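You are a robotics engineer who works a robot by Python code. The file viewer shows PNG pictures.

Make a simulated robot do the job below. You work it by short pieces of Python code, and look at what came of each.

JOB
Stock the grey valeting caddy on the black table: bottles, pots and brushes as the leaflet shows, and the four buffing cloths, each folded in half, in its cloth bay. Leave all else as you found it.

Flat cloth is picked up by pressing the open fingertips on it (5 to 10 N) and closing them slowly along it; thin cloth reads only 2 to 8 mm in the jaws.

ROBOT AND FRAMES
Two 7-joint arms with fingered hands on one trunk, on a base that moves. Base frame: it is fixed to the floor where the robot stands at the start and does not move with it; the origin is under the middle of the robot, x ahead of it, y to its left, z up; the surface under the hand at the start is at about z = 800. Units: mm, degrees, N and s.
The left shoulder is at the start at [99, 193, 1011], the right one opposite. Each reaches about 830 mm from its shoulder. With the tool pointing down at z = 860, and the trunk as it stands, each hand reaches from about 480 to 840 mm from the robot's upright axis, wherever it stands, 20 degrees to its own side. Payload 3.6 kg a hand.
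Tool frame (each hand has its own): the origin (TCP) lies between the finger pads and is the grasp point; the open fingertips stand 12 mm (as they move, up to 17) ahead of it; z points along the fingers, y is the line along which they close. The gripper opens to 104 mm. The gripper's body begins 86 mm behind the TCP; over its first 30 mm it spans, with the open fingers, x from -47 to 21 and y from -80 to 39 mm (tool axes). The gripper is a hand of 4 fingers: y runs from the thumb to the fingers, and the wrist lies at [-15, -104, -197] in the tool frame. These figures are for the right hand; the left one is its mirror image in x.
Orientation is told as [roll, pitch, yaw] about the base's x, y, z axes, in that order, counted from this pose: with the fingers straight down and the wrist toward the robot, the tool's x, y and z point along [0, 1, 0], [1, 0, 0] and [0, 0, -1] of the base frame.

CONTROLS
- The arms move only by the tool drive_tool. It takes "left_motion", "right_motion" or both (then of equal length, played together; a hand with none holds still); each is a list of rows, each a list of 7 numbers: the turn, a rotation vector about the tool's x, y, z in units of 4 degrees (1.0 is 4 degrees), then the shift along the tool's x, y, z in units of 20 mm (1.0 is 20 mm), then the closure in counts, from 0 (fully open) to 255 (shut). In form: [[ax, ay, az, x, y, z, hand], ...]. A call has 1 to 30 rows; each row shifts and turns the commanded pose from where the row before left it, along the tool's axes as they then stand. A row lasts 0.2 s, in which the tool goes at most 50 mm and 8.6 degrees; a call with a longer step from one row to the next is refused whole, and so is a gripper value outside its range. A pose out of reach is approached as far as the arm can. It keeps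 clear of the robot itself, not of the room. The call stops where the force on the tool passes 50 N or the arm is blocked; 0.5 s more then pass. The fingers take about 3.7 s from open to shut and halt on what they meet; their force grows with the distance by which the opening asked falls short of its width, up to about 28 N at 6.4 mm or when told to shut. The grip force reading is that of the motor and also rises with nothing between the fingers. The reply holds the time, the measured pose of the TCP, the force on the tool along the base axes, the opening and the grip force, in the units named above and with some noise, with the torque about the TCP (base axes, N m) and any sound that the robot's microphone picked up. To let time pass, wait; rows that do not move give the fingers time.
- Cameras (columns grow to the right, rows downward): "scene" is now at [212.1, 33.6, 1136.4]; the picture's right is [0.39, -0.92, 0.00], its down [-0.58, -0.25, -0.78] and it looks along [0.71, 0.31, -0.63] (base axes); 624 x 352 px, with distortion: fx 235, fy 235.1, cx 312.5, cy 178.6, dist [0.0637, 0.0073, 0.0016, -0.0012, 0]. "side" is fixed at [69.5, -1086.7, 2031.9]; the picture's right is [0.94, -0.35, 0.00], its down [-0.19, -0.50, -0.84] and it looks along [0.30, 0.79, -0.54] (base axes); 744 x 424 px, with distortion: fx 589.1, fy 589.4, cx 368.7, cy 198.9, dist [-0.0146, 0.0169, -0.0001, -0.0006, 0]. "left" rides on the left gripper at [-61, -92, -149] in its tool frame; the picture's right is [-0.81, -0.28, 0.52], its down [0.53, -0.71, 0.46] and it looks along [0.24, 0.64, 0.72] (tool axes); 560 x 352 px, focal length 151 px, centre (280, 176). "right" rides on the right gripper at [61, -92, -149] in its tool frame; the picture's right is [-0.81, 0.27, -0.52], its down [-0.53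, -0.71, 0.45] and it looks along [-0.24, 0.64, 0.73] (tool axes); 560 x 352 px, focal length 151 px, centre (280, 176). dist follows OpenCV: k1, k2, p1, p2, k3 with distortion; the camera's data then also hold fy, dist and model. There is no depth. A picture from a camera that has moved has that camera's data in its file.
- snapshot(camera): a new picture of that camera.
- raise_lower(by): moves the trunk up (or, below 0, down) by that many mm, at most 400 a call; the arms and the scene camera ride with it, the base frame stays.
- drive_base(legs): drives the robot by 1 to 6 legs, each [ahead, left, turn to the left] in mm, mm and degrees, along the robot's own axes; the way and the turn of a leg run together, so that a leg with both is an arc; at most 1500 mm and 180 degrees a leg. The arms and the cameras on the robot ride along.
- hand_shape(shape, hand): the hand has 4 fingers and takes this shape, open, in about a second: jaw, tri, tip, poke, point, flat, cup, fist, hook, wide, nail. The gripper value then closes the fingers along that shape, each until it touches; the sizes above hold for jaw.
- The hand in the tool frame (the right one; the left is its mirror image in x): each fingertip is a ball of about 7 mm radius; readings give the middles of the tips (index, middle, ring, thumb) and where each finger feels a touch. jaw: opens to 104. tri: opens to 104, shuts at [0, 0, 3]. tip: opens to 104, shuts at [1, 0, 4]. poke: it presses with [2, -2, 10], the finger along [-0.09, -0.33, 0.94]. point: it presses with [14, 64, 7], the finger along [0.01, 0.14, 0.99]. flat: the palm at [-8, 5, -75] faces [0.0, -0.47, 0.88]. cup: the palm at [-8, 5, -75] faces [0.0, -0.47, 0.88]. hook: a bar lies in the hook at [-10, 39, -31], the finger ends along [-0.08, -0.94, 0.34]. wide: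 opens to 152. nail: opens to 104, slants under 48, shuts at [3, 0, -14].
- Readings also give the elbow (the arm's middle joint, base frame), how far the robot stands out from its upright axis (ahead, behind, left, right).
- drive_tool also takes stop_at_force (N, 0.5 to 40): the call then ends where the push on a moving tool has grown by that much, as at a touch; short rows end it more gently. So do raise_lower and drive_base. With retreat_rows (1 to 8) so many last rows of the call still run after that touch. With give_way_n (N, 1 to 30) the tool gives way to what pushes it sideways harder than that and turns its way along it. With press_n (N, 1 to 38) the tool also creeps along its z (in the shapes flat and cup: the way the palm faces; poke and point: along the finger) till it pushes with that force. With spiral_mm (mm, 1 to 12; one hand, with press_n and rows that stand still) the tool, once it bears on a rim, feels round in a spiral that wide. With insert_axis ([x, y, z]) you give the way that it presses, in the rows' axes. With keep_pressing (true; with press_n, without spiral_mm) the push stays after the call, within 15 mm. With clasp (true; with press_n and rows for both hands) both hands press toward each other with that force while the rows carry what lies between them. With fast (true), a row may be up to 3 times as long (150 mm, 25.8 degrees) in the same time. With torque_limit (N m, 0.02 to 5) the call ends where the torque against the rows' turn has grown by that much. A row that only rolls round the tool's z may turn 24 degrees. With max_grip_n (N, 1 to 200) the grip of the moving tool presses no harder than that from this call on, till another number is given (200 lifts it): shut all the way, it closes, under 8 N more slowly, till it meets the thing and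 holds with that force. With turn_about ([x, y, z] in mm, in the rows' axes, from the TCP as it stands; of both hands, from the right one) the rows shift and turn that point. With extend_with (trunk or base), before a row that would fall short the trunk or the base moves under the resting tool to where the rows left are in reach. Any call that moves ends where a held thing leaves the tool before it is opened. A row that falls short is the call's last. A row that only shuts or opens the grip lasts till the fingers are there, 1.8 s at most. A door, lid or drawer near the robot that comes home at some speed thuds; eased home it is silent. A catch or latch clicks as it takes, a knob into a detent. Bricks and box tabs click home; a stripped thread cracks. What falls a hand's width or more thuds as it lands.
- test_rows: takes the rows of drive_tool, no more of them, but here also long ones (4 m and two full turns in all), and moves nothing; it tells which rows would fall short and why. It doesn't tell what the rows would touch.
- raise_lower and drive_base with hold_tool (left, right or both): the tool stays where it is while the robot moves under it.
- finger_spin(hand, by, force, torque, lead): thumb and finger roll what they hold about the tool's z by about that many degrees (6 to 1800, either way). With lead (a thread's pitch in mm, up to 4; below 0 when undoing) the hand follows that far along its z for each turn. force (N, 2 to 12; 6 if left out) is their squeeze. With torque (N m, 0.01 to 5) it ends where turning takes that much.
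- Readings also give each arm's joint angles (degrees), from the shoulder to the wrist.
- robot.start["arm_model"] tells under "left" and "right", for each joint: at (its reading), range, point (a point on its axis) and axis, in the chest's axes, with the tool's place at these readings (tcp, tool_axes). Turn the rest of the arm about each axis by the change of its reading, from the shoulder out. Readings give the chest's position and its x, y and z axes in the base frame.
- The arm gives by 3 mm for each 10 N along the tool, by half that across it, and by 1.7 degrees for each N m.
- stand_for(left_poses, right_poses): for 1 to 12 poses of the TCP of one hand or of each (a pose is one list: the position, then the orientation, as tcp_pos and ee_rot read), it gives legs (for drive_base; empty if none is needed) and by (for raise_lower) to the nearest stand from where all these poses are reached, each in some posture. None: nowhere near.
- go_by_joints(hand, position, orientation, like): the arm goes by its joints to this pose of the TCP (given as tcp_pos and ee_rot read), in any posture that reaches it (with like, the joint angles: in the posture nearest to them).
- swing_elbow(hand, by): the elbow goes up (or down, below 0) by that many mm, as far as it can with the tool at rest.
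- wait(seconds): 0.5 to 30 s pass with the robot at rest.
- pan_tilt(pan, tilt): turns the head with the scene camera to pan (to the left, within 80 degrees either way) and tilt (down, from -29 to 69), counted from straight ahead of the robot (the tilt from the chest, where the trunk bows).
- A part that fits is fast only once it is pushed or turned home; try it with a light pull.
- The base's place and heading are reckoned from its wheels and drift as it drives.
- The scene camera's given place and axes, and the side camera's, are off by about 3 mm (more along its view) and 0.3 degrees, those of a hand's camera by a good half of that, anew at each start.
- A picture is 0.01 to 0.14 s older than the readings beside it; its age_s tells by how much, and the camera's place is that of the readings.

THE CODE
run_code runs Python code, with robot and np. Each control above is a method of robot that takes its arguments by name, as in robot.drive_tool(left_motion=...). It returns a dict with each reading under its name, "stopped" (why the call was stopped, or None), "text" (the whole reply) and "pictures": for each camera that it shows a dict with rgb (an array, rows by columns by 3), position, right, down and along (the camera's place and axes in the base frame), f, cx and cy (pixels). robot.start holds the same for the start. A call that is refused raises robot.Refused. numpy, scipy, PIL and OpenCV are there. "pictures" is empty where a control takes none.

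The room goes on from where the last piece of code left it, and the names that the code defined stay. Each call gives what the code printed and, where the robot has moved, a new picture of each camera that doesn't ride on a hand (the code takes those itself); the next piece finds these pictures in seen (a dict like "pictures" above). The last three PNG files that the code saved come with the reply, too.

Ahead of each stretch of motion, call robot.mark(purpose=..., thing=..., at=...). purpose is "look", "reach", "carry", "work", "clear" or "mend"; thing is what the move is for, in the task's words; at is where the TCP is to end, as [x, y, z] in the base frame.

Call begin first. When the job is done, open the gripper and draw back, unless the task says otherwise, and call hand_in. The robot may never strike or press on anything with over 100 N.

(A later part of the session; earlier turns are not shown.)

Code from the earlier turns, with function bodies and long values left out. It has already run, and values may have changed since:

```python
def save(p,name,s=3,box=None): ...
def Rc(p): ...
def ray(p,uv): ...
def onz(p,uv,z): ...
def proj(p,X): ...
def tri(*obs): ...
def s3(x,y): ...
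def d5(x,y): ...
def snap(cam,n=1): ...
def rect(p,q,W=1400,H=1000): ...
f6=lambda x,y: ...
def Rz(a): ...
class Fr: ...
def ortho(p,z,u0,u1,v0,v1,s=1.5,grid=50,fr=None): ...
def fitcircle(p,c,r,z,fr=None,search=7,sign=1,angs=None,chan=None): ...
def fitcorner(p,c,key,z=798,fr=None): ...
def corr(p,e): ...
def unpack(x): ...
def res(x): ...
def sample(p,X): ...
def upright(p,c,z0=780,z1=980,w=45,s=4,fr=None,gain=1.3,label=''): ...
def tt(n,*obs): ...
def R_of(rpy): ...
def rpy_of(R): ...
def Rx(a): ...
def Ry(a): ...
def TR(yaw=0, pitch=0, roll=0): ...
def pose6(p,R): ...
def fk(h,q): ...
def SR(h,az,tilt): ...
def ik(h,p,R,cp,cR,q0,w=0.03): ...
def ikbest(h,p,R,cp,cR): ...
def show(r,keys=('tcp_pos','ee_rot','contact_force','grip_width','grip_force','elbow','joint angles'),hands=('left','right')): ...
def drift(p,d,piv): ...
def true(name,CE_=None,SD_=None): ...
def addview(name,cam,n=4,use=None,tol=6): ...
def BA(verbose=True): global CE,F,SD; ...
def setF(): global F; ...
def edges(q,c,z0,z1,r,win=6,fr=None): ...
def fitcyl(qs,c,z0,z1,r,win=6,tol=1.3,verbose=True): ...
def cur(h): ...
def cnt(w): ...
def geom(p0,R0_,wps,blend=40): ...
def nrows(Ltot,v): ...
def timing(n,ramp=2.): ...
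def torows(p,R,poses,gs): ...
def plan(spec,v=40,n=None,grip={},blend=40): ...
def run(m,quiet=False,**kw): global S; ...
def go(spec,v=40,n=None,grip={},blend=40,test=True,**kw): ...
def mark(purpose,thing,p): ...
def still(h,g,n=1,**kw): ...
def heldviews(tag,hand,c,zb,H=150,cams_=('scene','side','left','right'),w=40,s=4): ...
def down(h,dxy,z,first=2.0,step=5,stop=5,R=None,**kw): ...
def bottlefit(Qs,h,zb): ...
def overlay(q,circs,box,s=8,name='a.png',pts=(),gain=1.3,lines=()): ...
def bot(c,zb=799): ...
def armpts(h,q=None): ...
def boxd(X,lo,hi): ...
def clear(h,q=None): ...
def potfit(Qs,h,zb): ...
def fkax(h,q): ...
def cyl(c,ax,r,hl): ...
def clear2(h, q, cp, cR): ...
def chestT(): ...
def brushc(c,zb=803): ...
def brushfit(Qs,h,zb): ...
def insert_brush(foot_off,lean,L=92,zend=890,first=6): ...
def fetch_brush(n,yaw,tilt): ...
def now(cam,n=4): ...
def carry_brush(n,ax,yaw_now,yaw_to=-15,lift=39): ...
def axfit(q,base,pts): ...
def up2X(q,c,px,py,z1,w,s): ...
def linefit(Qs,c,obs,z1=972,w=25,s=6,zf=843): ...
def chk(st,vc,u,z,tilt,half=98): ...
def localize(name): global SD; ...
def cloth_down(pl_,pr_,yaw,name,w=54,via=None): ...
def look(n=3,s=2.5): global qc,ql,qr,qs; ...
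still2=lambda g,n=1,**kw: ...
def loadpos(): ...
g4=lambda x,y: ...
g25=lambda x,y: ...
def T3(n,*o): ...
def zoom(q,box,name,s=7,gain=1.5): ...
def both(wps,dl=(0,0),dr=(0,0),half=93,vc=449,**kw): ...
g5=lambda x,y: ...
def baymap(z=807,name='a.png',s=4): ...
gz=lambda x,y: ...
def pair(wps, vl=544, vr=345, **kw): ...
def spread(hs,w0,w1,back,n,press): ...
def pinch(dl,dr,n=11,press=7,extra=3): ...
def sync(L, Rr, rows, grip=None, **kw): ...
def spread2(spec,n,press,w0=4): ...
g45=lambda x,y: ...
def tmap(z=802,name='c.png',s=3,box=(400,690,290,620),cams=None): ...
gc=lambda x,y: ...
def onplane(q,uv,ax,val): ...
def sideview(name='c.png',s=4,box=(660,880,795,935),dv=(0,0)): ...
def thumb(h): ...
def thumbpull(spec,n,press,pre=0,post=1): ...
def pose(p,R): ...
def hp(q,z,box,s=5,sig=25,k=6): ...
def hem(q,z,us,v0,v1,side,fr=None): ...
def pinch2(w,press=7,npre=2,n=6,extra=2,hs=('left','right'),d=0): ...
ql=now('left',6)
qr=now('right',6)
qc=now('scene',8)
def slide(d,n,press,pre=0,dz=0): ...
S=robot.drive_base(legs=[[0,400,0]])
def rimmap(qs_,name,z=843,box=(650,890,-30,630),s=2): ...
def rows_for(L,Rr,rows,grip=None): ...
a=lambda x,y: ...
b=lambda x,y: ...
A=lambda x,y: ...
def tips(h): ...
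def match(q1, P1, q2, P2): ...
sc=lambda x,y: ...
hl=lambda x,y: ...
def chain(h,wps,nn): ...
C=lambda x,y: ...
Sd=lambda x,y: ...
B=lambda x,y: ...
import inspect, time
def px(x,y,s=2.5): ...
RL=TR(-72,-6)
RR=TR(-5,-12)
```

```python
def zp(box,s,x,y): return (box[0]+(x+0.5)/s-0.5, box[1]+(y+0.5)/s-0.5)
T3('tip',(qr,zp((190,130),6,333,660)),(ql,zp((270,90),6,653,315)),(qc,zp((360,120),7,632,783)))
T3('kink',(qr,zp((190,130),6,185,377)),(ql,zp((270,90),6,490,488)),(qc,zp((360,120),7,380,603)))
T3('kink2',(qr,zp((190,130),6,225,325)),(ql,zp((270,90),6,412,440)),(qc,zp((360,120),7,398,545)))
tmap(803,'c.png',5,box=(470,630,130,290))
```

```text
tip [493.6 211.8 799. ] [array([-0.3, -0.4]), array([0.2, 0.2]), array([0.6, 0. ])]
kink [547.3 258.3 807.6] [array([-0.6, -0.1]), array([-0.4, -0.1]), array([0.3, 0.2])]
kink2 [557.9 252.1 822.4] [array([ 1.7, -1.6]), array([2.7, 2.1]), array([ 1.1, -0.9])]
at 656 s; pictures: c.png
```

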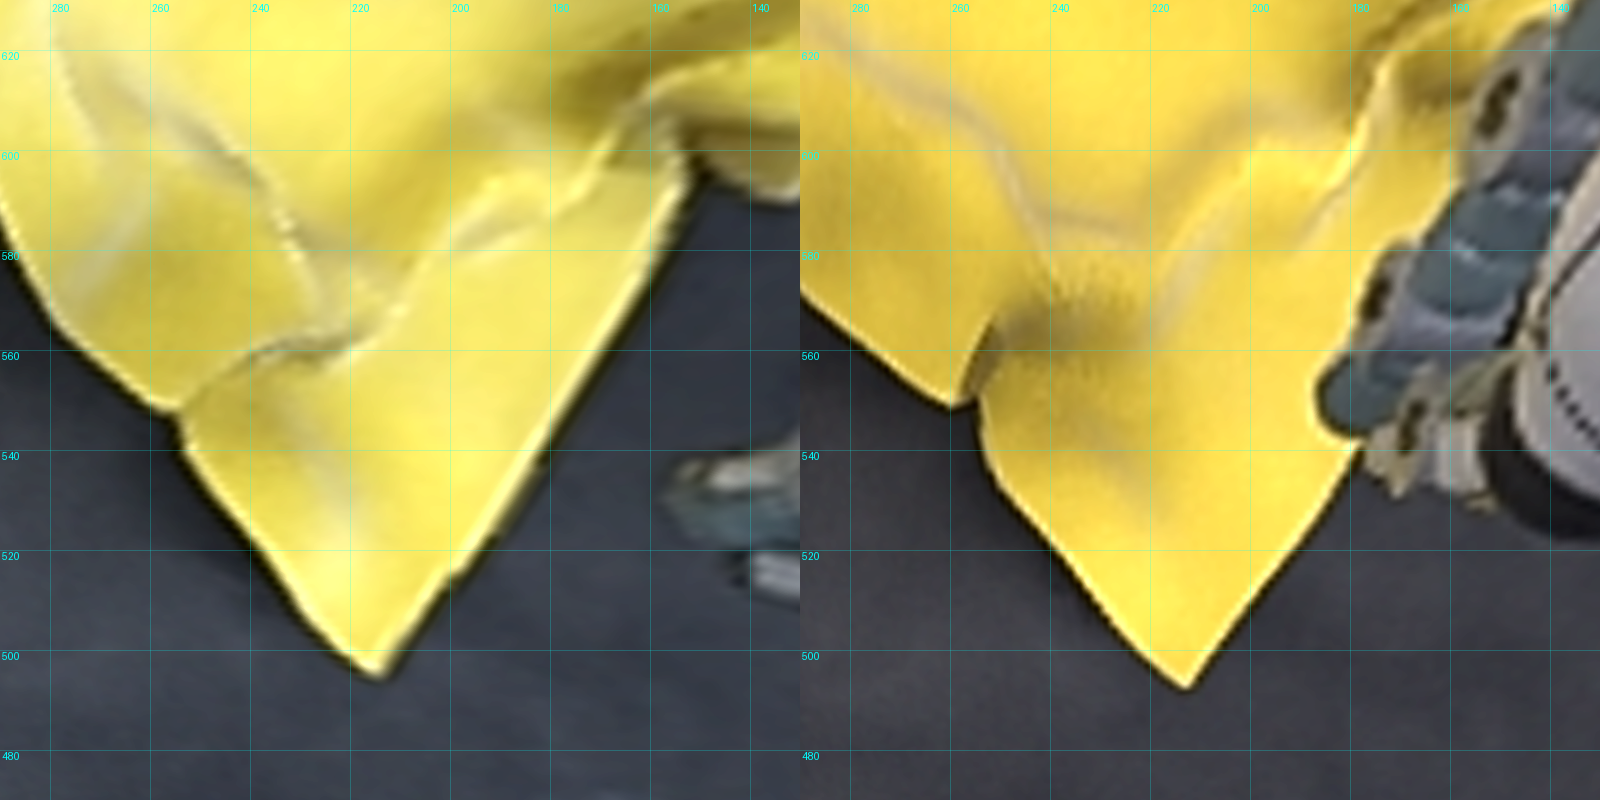

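```python
mark('mend','yellow buffing cloth',(530.5,210,812))
go({'right':[((529,207,845),TR(-8,-2),10),((530.5,210,830),TR(-4,-2),8),((530.5,210,816),TR(-4,-2),0)]},n=8,grip={'right':cnt(44)})
print(tips('right'), cnt(44), cnt(36), cnt(0))
```

```text
t 658.3 stopped: None
  right T [530.5 210.  815.5] rpy [ 0.  -1.8 -4.4] F [-0.2 -0.3 -0.2] w 43.5 g 0.0 elb [ 233.  -19. 1005.] q [ 121.   70.  -84.  126. -126.   73. -115.]
    right joints allow a turn about the tool's z of : [310.0, -30.0]
[[560.1 213.3 811.3]
 [558.3 197.2 812.7]
 [557.7 179.9 816.4]
 [501.  213.  812.1]] 147.1153846153846 166.73076923076923 255.0
at 658 s; pictures: scene, side
```

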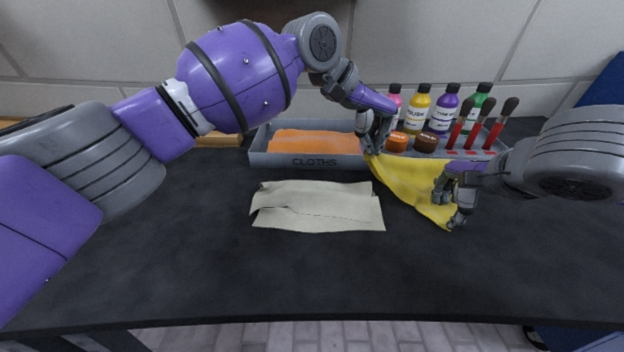

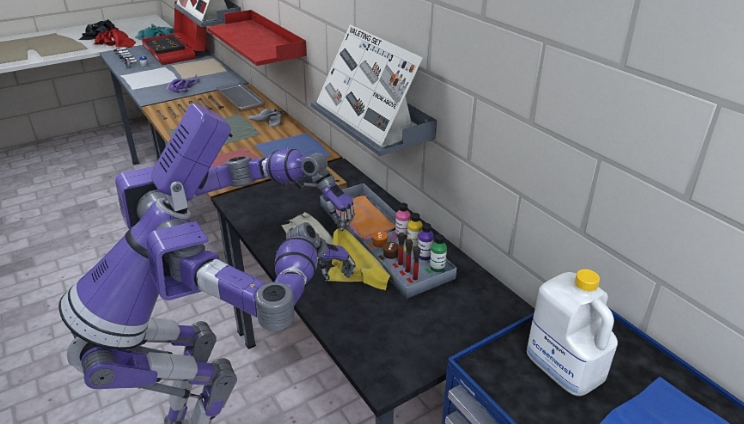

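```python
pinch2(44,press=7,npre=4,n=10,extra=3,hs=('right',))
print(S['text'][:900])
look(3)
zoom(qr,(200,140,320,260),'a.png',7,1.3)
zoom(ql,(290,100,400,210),'b.png',8,1.3)
zoom(qc,(400,160,510,250),'c.png',9,1.3)
```

```text
t 664.1 stopped: None
  right T [531.7 210.3 811.2] rpy [-0.  -2.2 -4.3] F [ 1.6 -0.5  7.3] w 0.0 g 27.9 elb [ 233.  -18. 1002.] q [ 120.   70.  -84.  126. -128.   72. -114.]
    left_mean force : [-0.98, -0.42, 0.35]
    right_mean force : [1.0, 0.0, 6.39]
    right joints allow a turn about the tool's z of : [310.0, -30.0]
[[-6.4, 6.1, 4.3], [11.1, -2.0, 4.8], [27.1, 0.0, 2.1], [-2.7, -4.4, 0.8]] [[6.1, -2.6, 1.7], [-12.0, -0.6, 2.9], [-28.2, -0.2, 0.1], [-1.6, -6.9, 0.5]]
time: 664.1
left_tcp_pos: [544.2, 453.5, 892.3]
left_ee_rot: [0.3, -6.1, -60.6]
left_contact_force: [-1.0, -0.5, 0.3]
left_mean force: [-0.98, -0.42, 0.35]
left_wrist_torque: [0.1, -0.11, 0.09]
left_grip_width: 0.0
left_grip_force: 28.1
left_shape: jaw
left_fingertips: [[-6.4, 6.1, 4.3], [11.1, -2.0, 4.8], [27.1, 0.0, 2.1], [-2.7, -4.4, 0.8]]
left_joint angles: [123.3, 8.8, -70.2, 65.5, 91.0, -64.5, -18.5]
left_elbow: [273.0, 740.0, 1005.0]
right_tcp_pos: [477.0, 311.2, 811.2]
right_ee_rot: [0.0, -2.2, 7.0]
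right_contact_force: [1.7, -0.2, 7.3]
right_mean force: [1.0, 0.0, 6.39]
right_wrist_torque: [-0.06, -0.04, 0.06]
right_grip_width: 0.0
right_grip_force: 27.9
right_shape: jaw
right_fingertips: [[6.1, -2.6, 1.7], [-12.0, -0.6, 2.9], [-28.2, -0.2, 0.1], [-1.6, -6.9, 0.5]]
right_joint angles: [120.3, 70.1, -84.5, 126.3, -127.5, 72.2, -114.4]
right_elbow: [229.0, 29.0, 1002.0]
right join
at 664 s; pictures: scene, side, a.png, b.png, c.png
```

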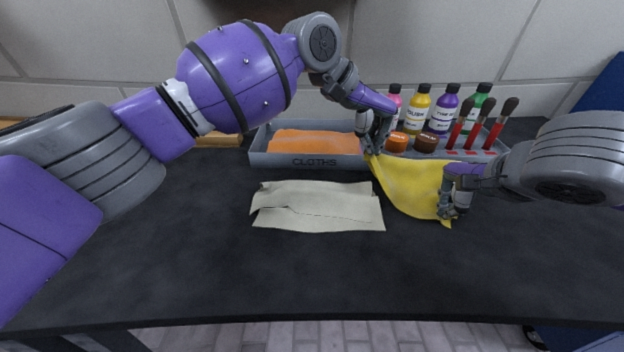

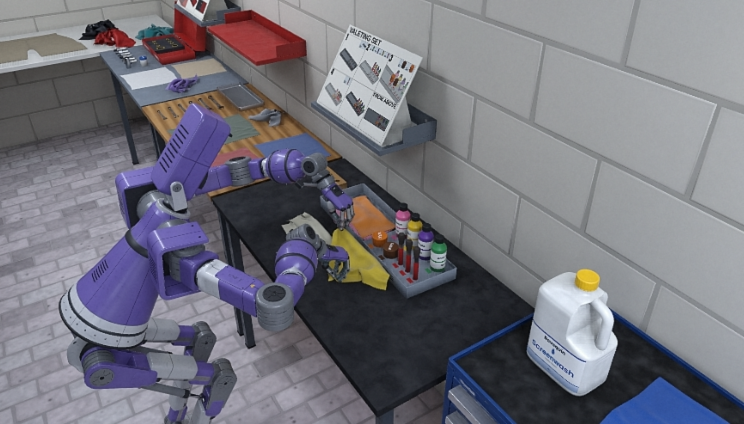

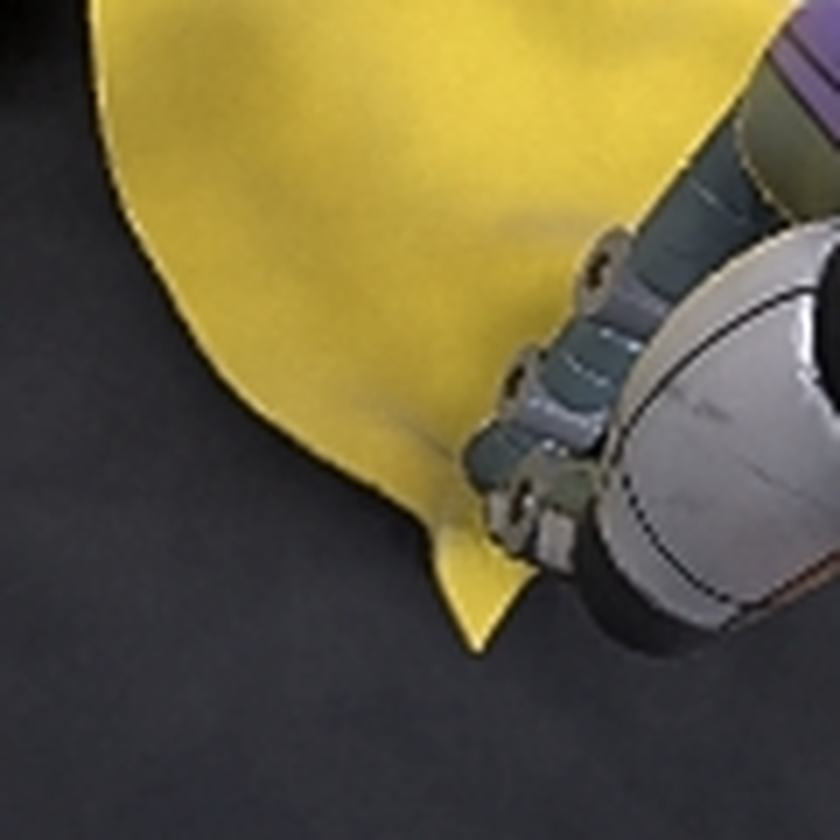

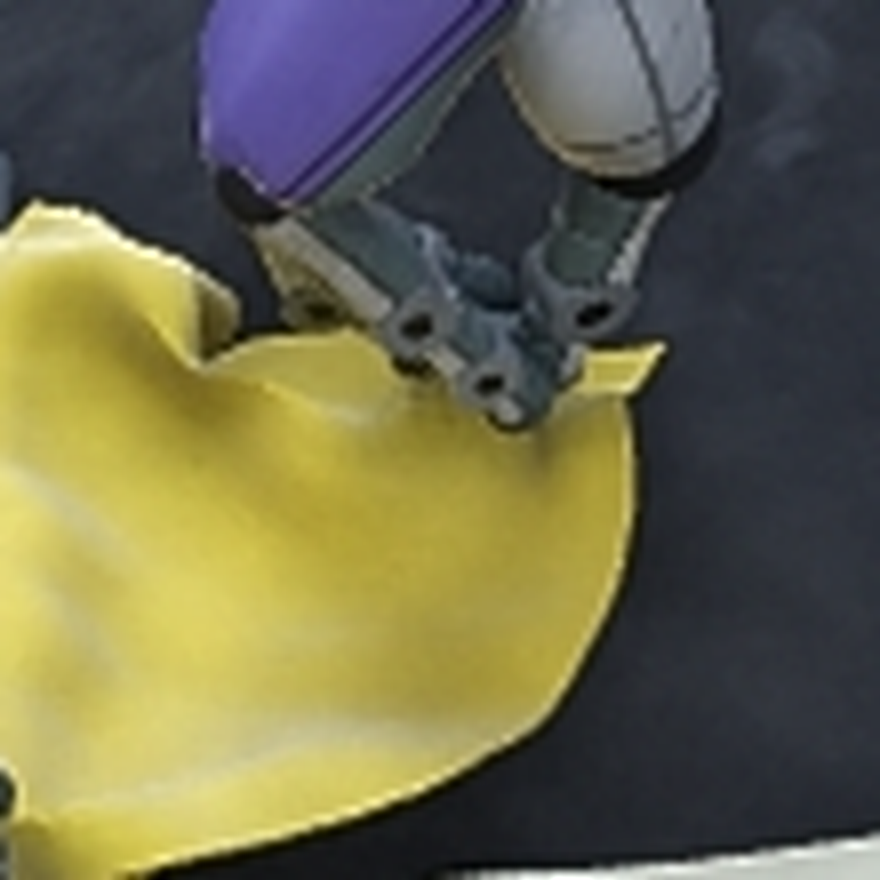

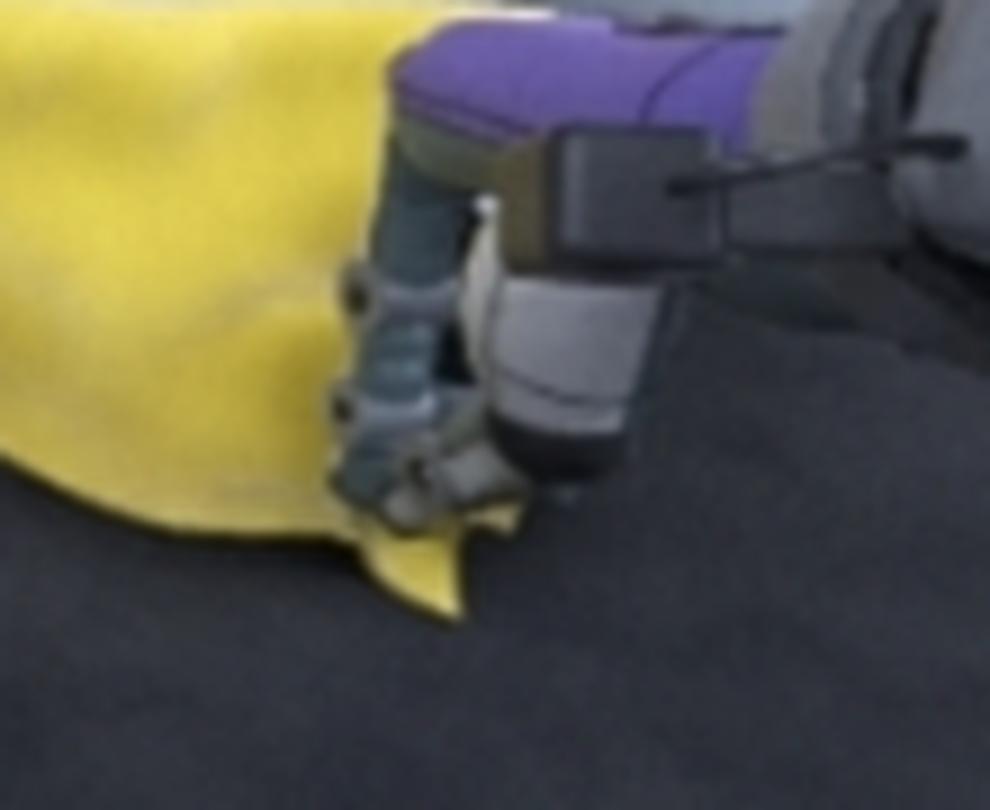

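```python
mark('work','yellow buffing cloth',(545,215,885))
go({'right':[((531.7,210.3,832),TR(-4,-2),10),((545,215,885),TR(0,-4),0)]},n=7)
look(3)
zoom(qr,(170,110,330,270),'a.png',6,1.3)
zoom(ql,(250,60,420,240),'b.png',5,1.3)
zoom(qc,(350,110,530,250),'c.png',7,1.3)
```

```text
t 666.1 stopped: None
  right T [545.  214.3 881.3] rpy [ 0.  -3.7 -0. ] F [ 0.1 -0.3 -0.6] w 0.0 g 27.9 elb [ 240.  -15. 1020.] q [ 127.   69.  -78.  123. -117.   76. -124.]
    right joints allow a turn about the tool's z of : [310.0, -30.0]
at 666 s; pictures: scene, side, a.png, b.png, c.png
```

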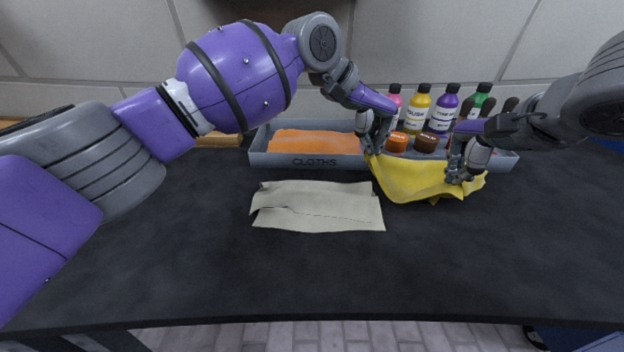

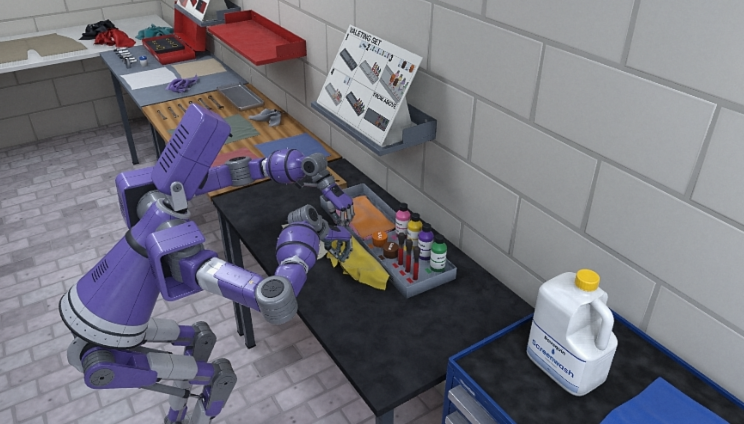

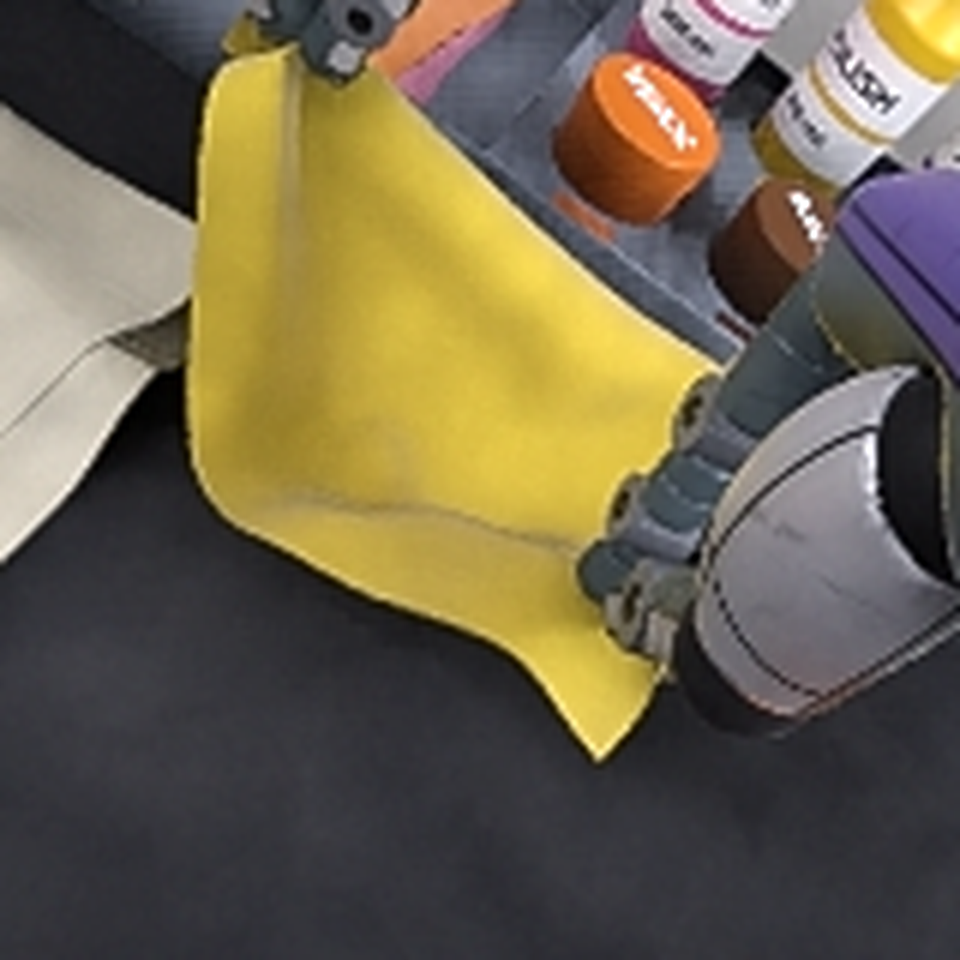

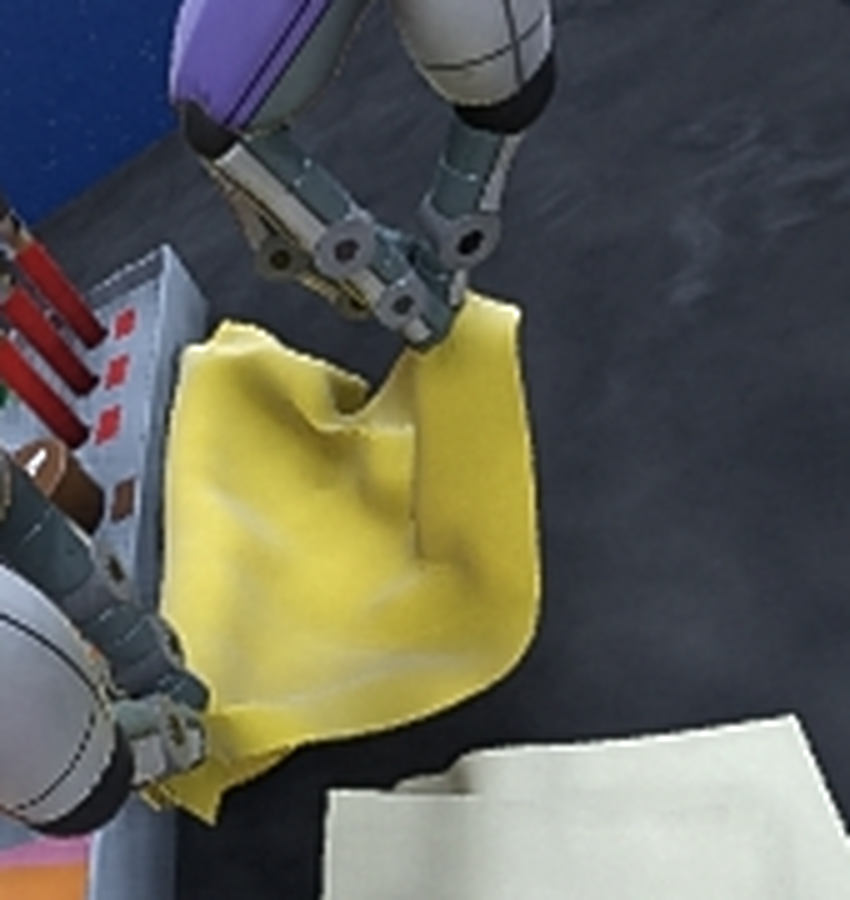

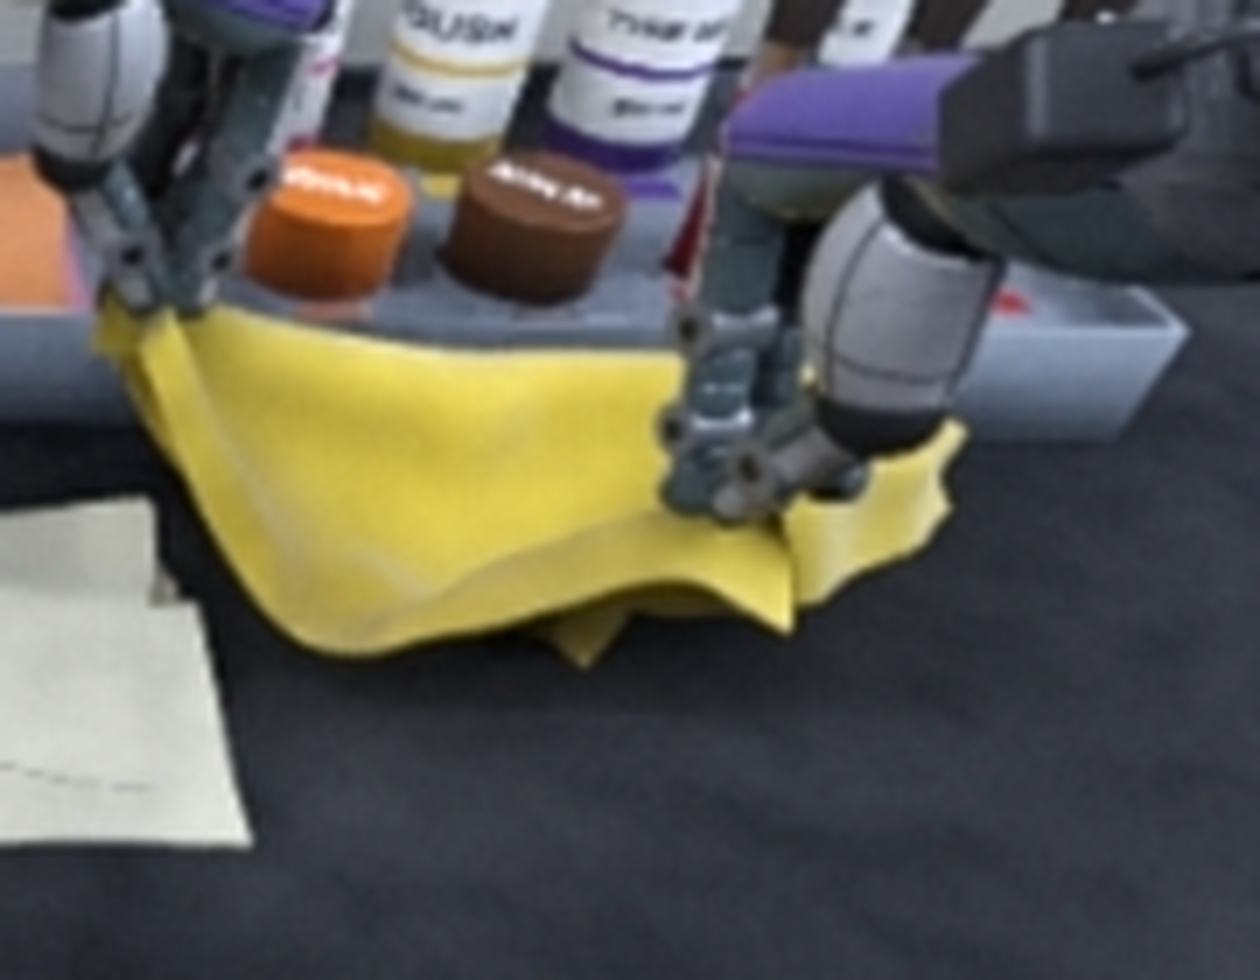

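```python
mark('carry','yellow buffing cloth',(650,357,1078))
go({'left':[((612,362,990),TR(-55,-12),40),((610,420,1070),TR(-38,-20),40),((650,534,1078),TR(-22,-25),0)],
    'right':[((575,192,990),TR(8,-12),40),((605,245,1070),TR(12,-20),40),((648,357,1078),TR(15,-25),0)]},n=20)
robot.wait(seconds=1.0)
look(4)
save(qc,'c.png',2.5)
```

```text
t 670.5 stopped: None
  left T [ 650.6  534.  1078. ] rpy [  0.  -25.2 -21.8] F [-0.8 -0.1  0.3] w 0.0 g 27.9 elb [ 356.  829. 1072.] q [137.  40. -67.  99.  64. -69.  40.]
  right T [ 647.1  357.9 1078.3] rpy [  0.3 -25.   15.1] F [-0.1  0.2 -0.3] w 0.0 g 28.0 elb [ 341.   76. 1086.] q [ 141.   42.  -72.  101. -118.   70. -133.]
    left joints allow a turn about the tool's z of : [100.0, -140.0]
    right joints allow a turn about the tool's z of : [140.0, -20.0]
at 672 s; pictures: scene, side, a.png, b.png, c.png
```

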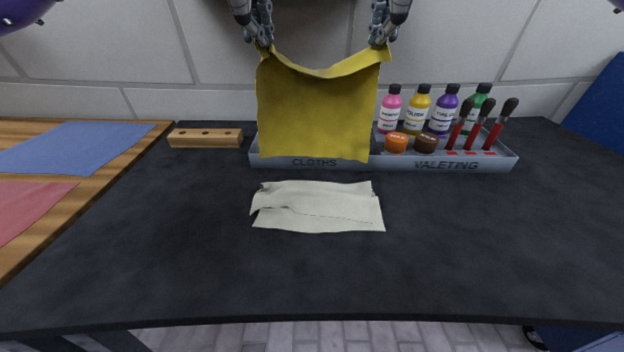

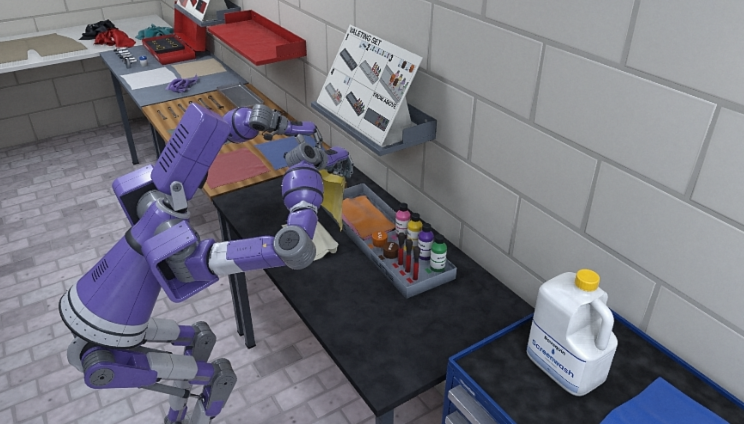

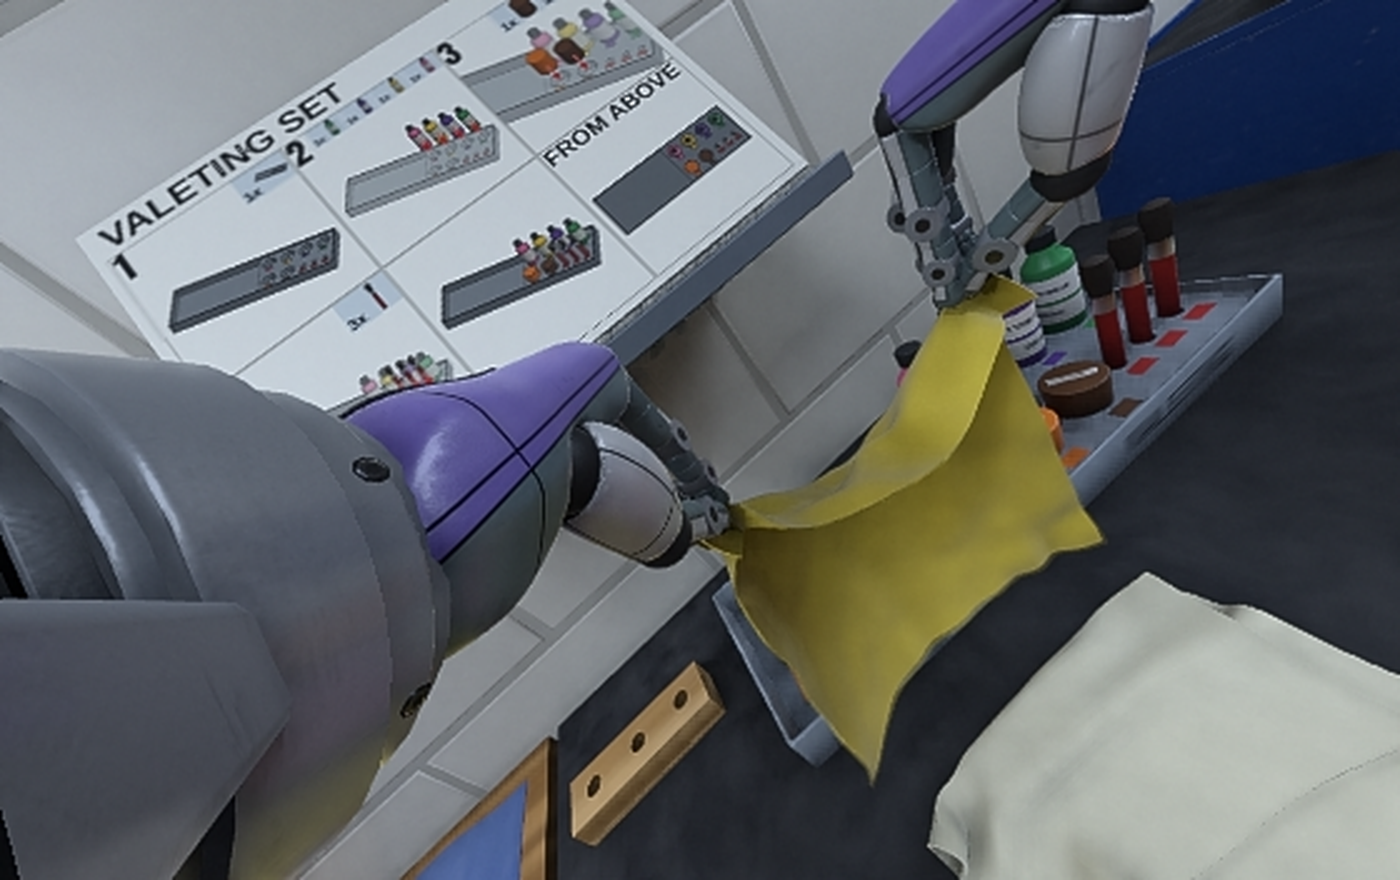

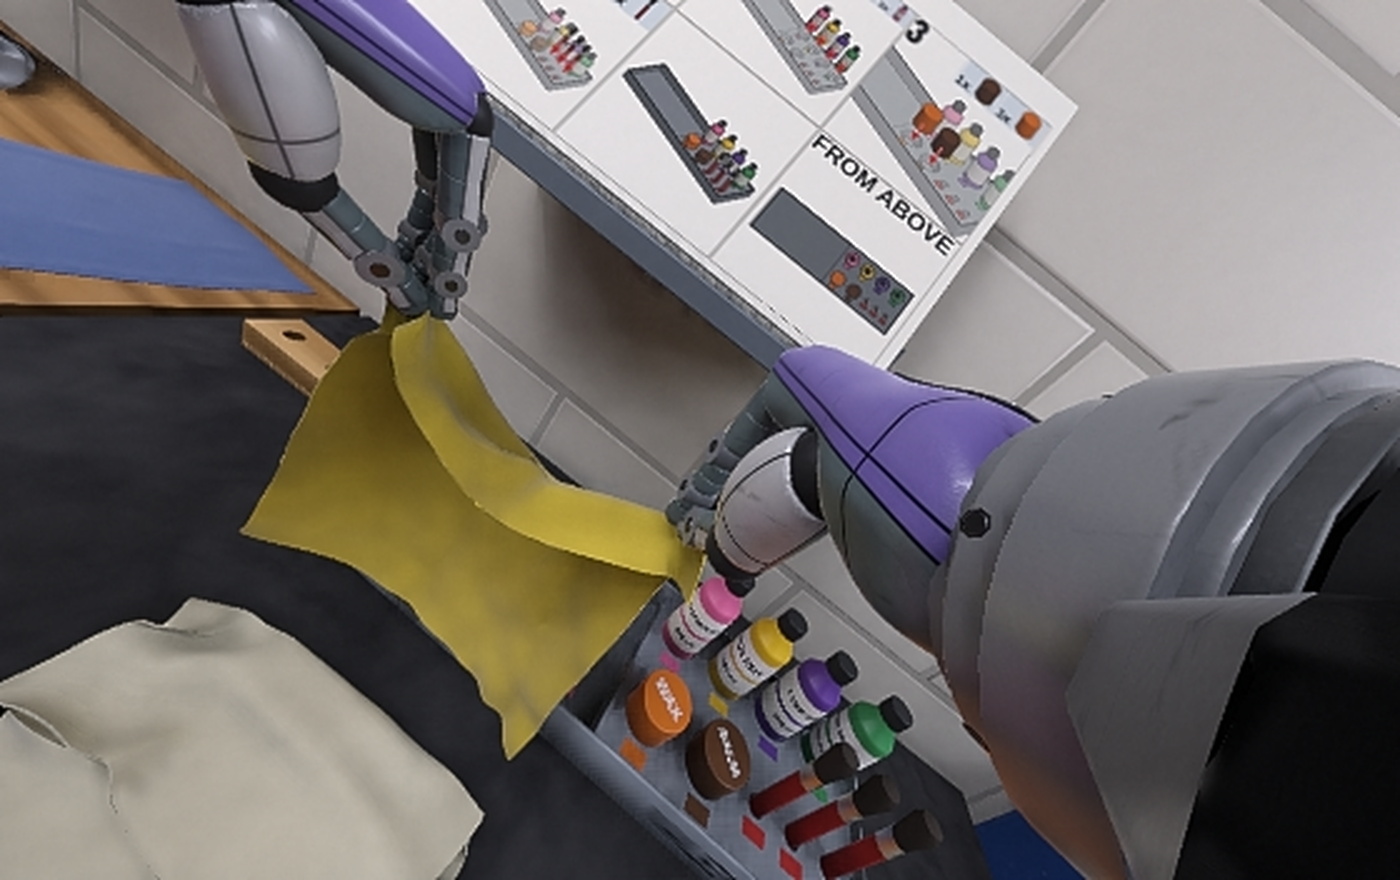

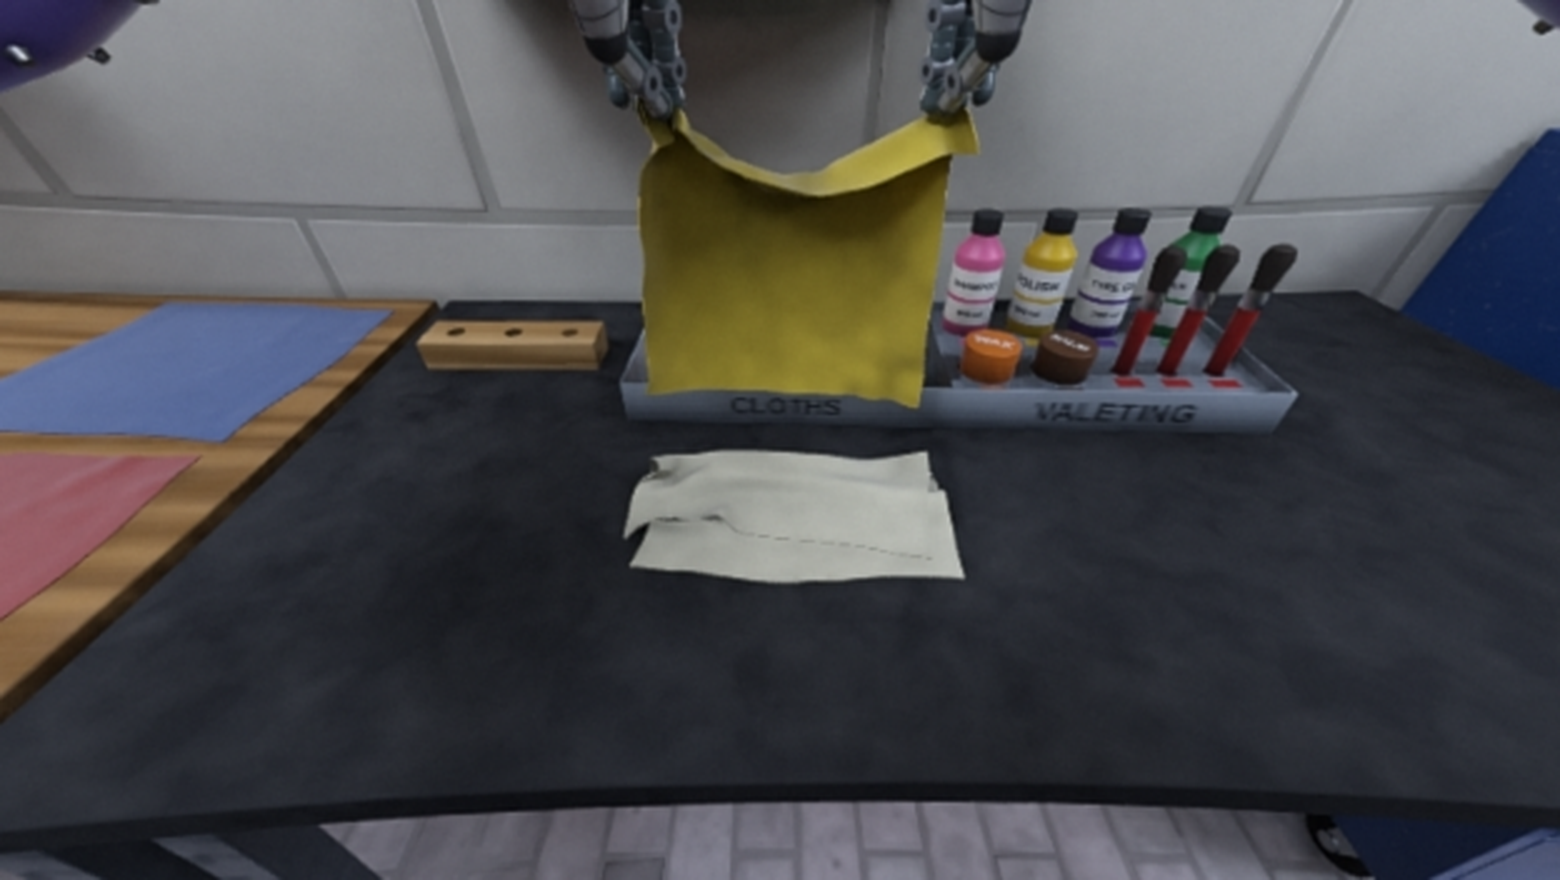

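```python
T3('BL',(qc,px(647,394)),(ql,px(873,786)),(qr,px(241,532)))
T3('BR',(qc,px(919,407)),(ql,px(1104,542)),(qr,px(510,761)))
T3('TRtip',(qc,px(977,153)),(ql,px(1035,297)))
zoom(qc,(235,25,410,95),'a.png',9,1.8)
zoom(ql,(265,95,435,240),'b.png',7,1.6)
zoom(qr,(130,110,300,255),'c.png',7,1.4)
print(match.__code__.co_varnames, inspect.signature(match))
```

```text
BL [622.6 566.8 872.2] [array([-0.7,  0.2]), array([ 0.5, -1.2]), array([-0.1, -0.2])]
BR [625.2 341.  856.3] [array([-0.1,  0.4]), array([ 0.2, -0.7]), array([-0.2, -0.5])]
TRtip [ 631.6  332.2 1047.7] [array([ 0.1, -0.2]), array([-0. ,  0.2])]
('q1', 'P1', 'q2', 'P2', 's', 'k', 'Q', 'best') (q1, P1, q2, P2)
at 672 s; pictures: a.png, b.png, c.png
```

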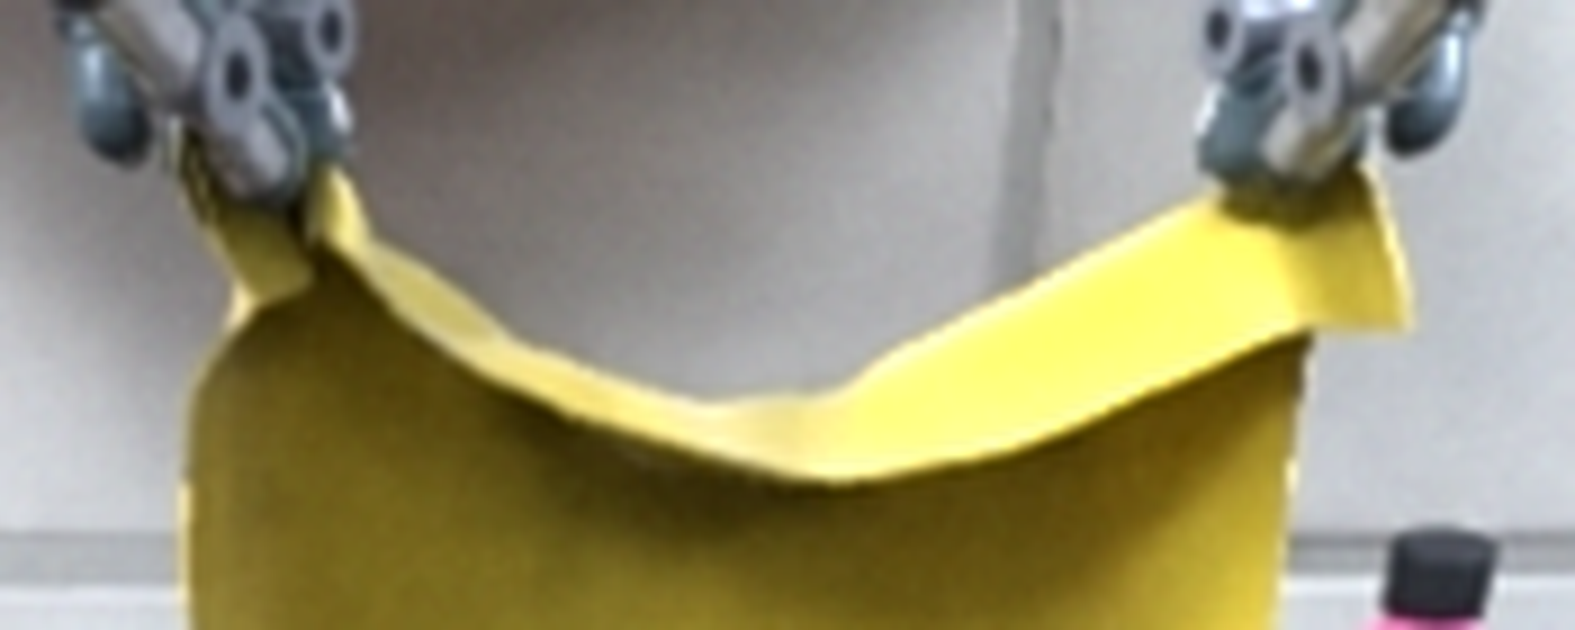

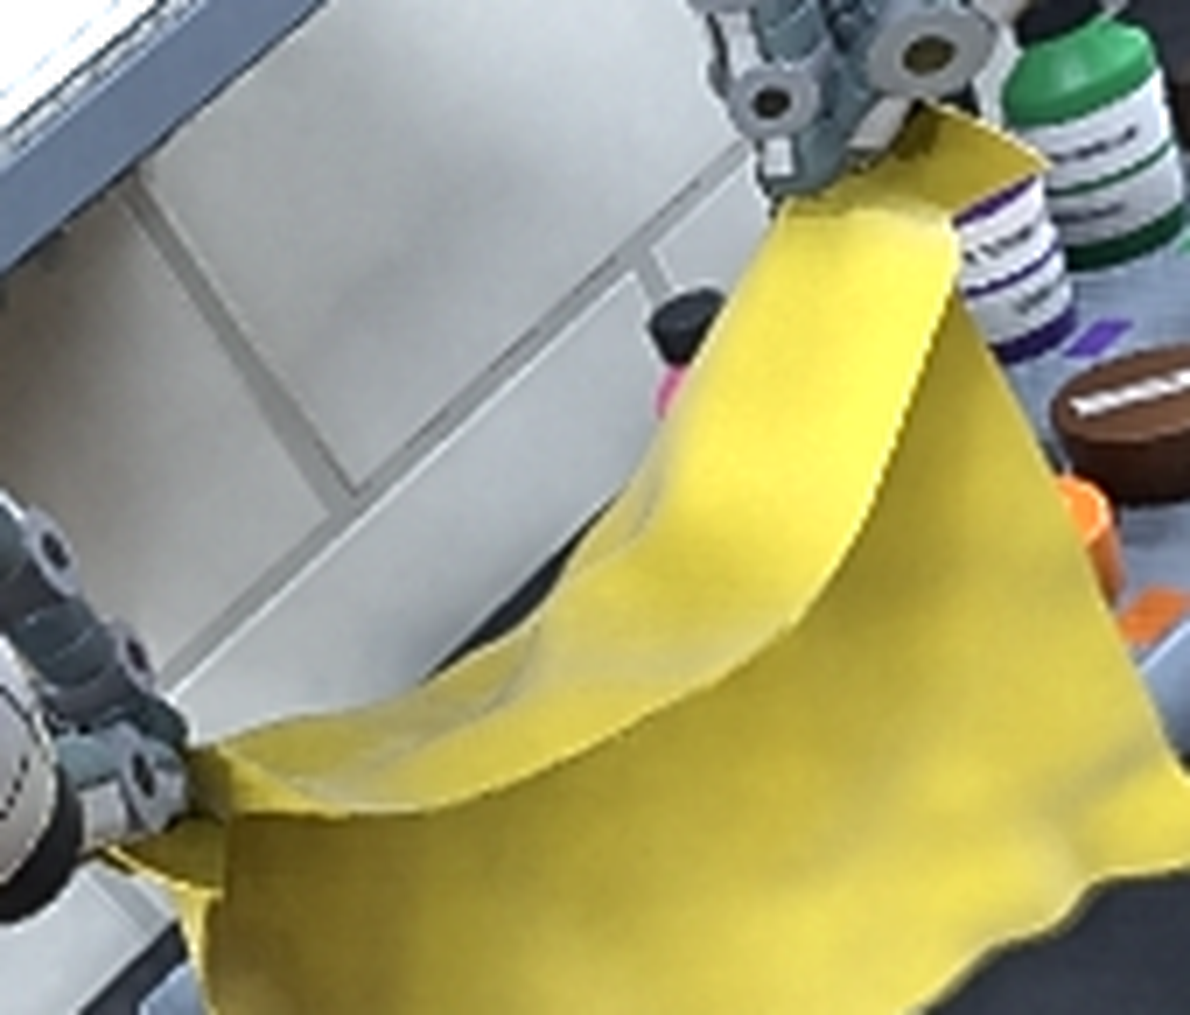

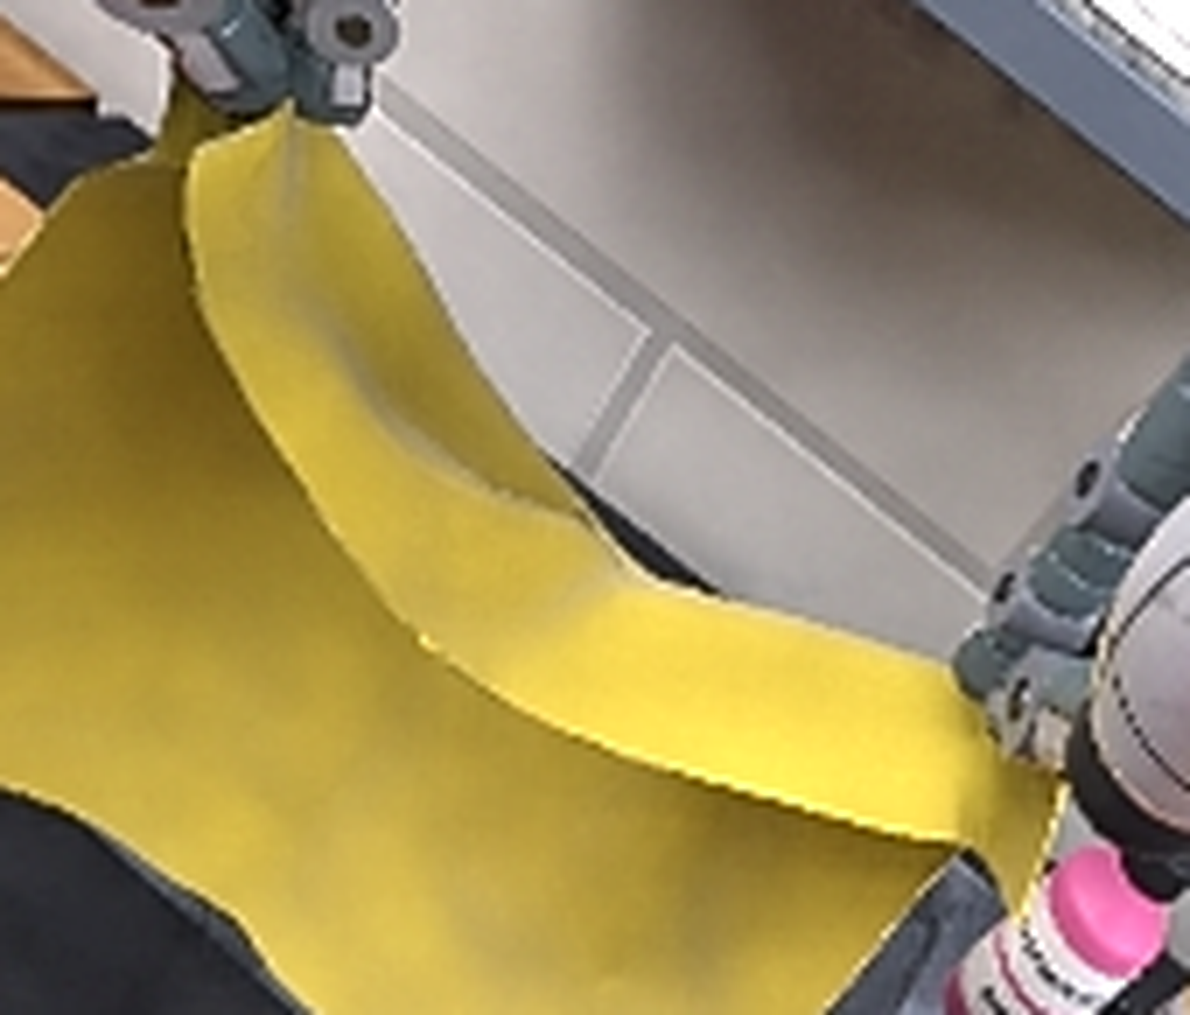

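```python
mark('carry','yellow buffing cloth',(716,350,1048))
go({'left':[((690,543,1076),TR(-20,-25),12),((716,545,1060),TR(-18,-25),10),((718,545,1036),TR(-18,-25),0)],
    'right':[((686,351,1084),TR(13,-25),12),((711,350,1072),TR(12,-25),10),((713,350,1048),TR(12,-25),0)]},n=12)
robot.wait(seconds=1.0)
look(4)
save(qc,'c.png',5,box=(200,10,430,180))
```

```text
t 675.2 stopped: None
  left T [ 717.2  544.3 1035.7] rpy [  0.  -24.6 -18.2] F [-0.8 -0.3  0.4] w 0.0 g 28.3 elb [ 373.  807. 1054.] q [134.  35. -70.  86.  59. -62.  36.]
  right T [ 713.4  349.2 1047.6] rpy [ -0.1 -25.   12.3] F [-0.1  0.  -0.3] w 0.0 g 28.5 elb [ 362.  100. 1069.] q [ 137.   37.  -74.   88. -122.   64. -137.]
    left joints allow a turn about the tool's z of : [80.0, -110.0]
    right joints allow a turn about the tool's z of : [110.0, -20.0]
at 676 s; pictures: scene, side, a.png, b.png, c.png
```

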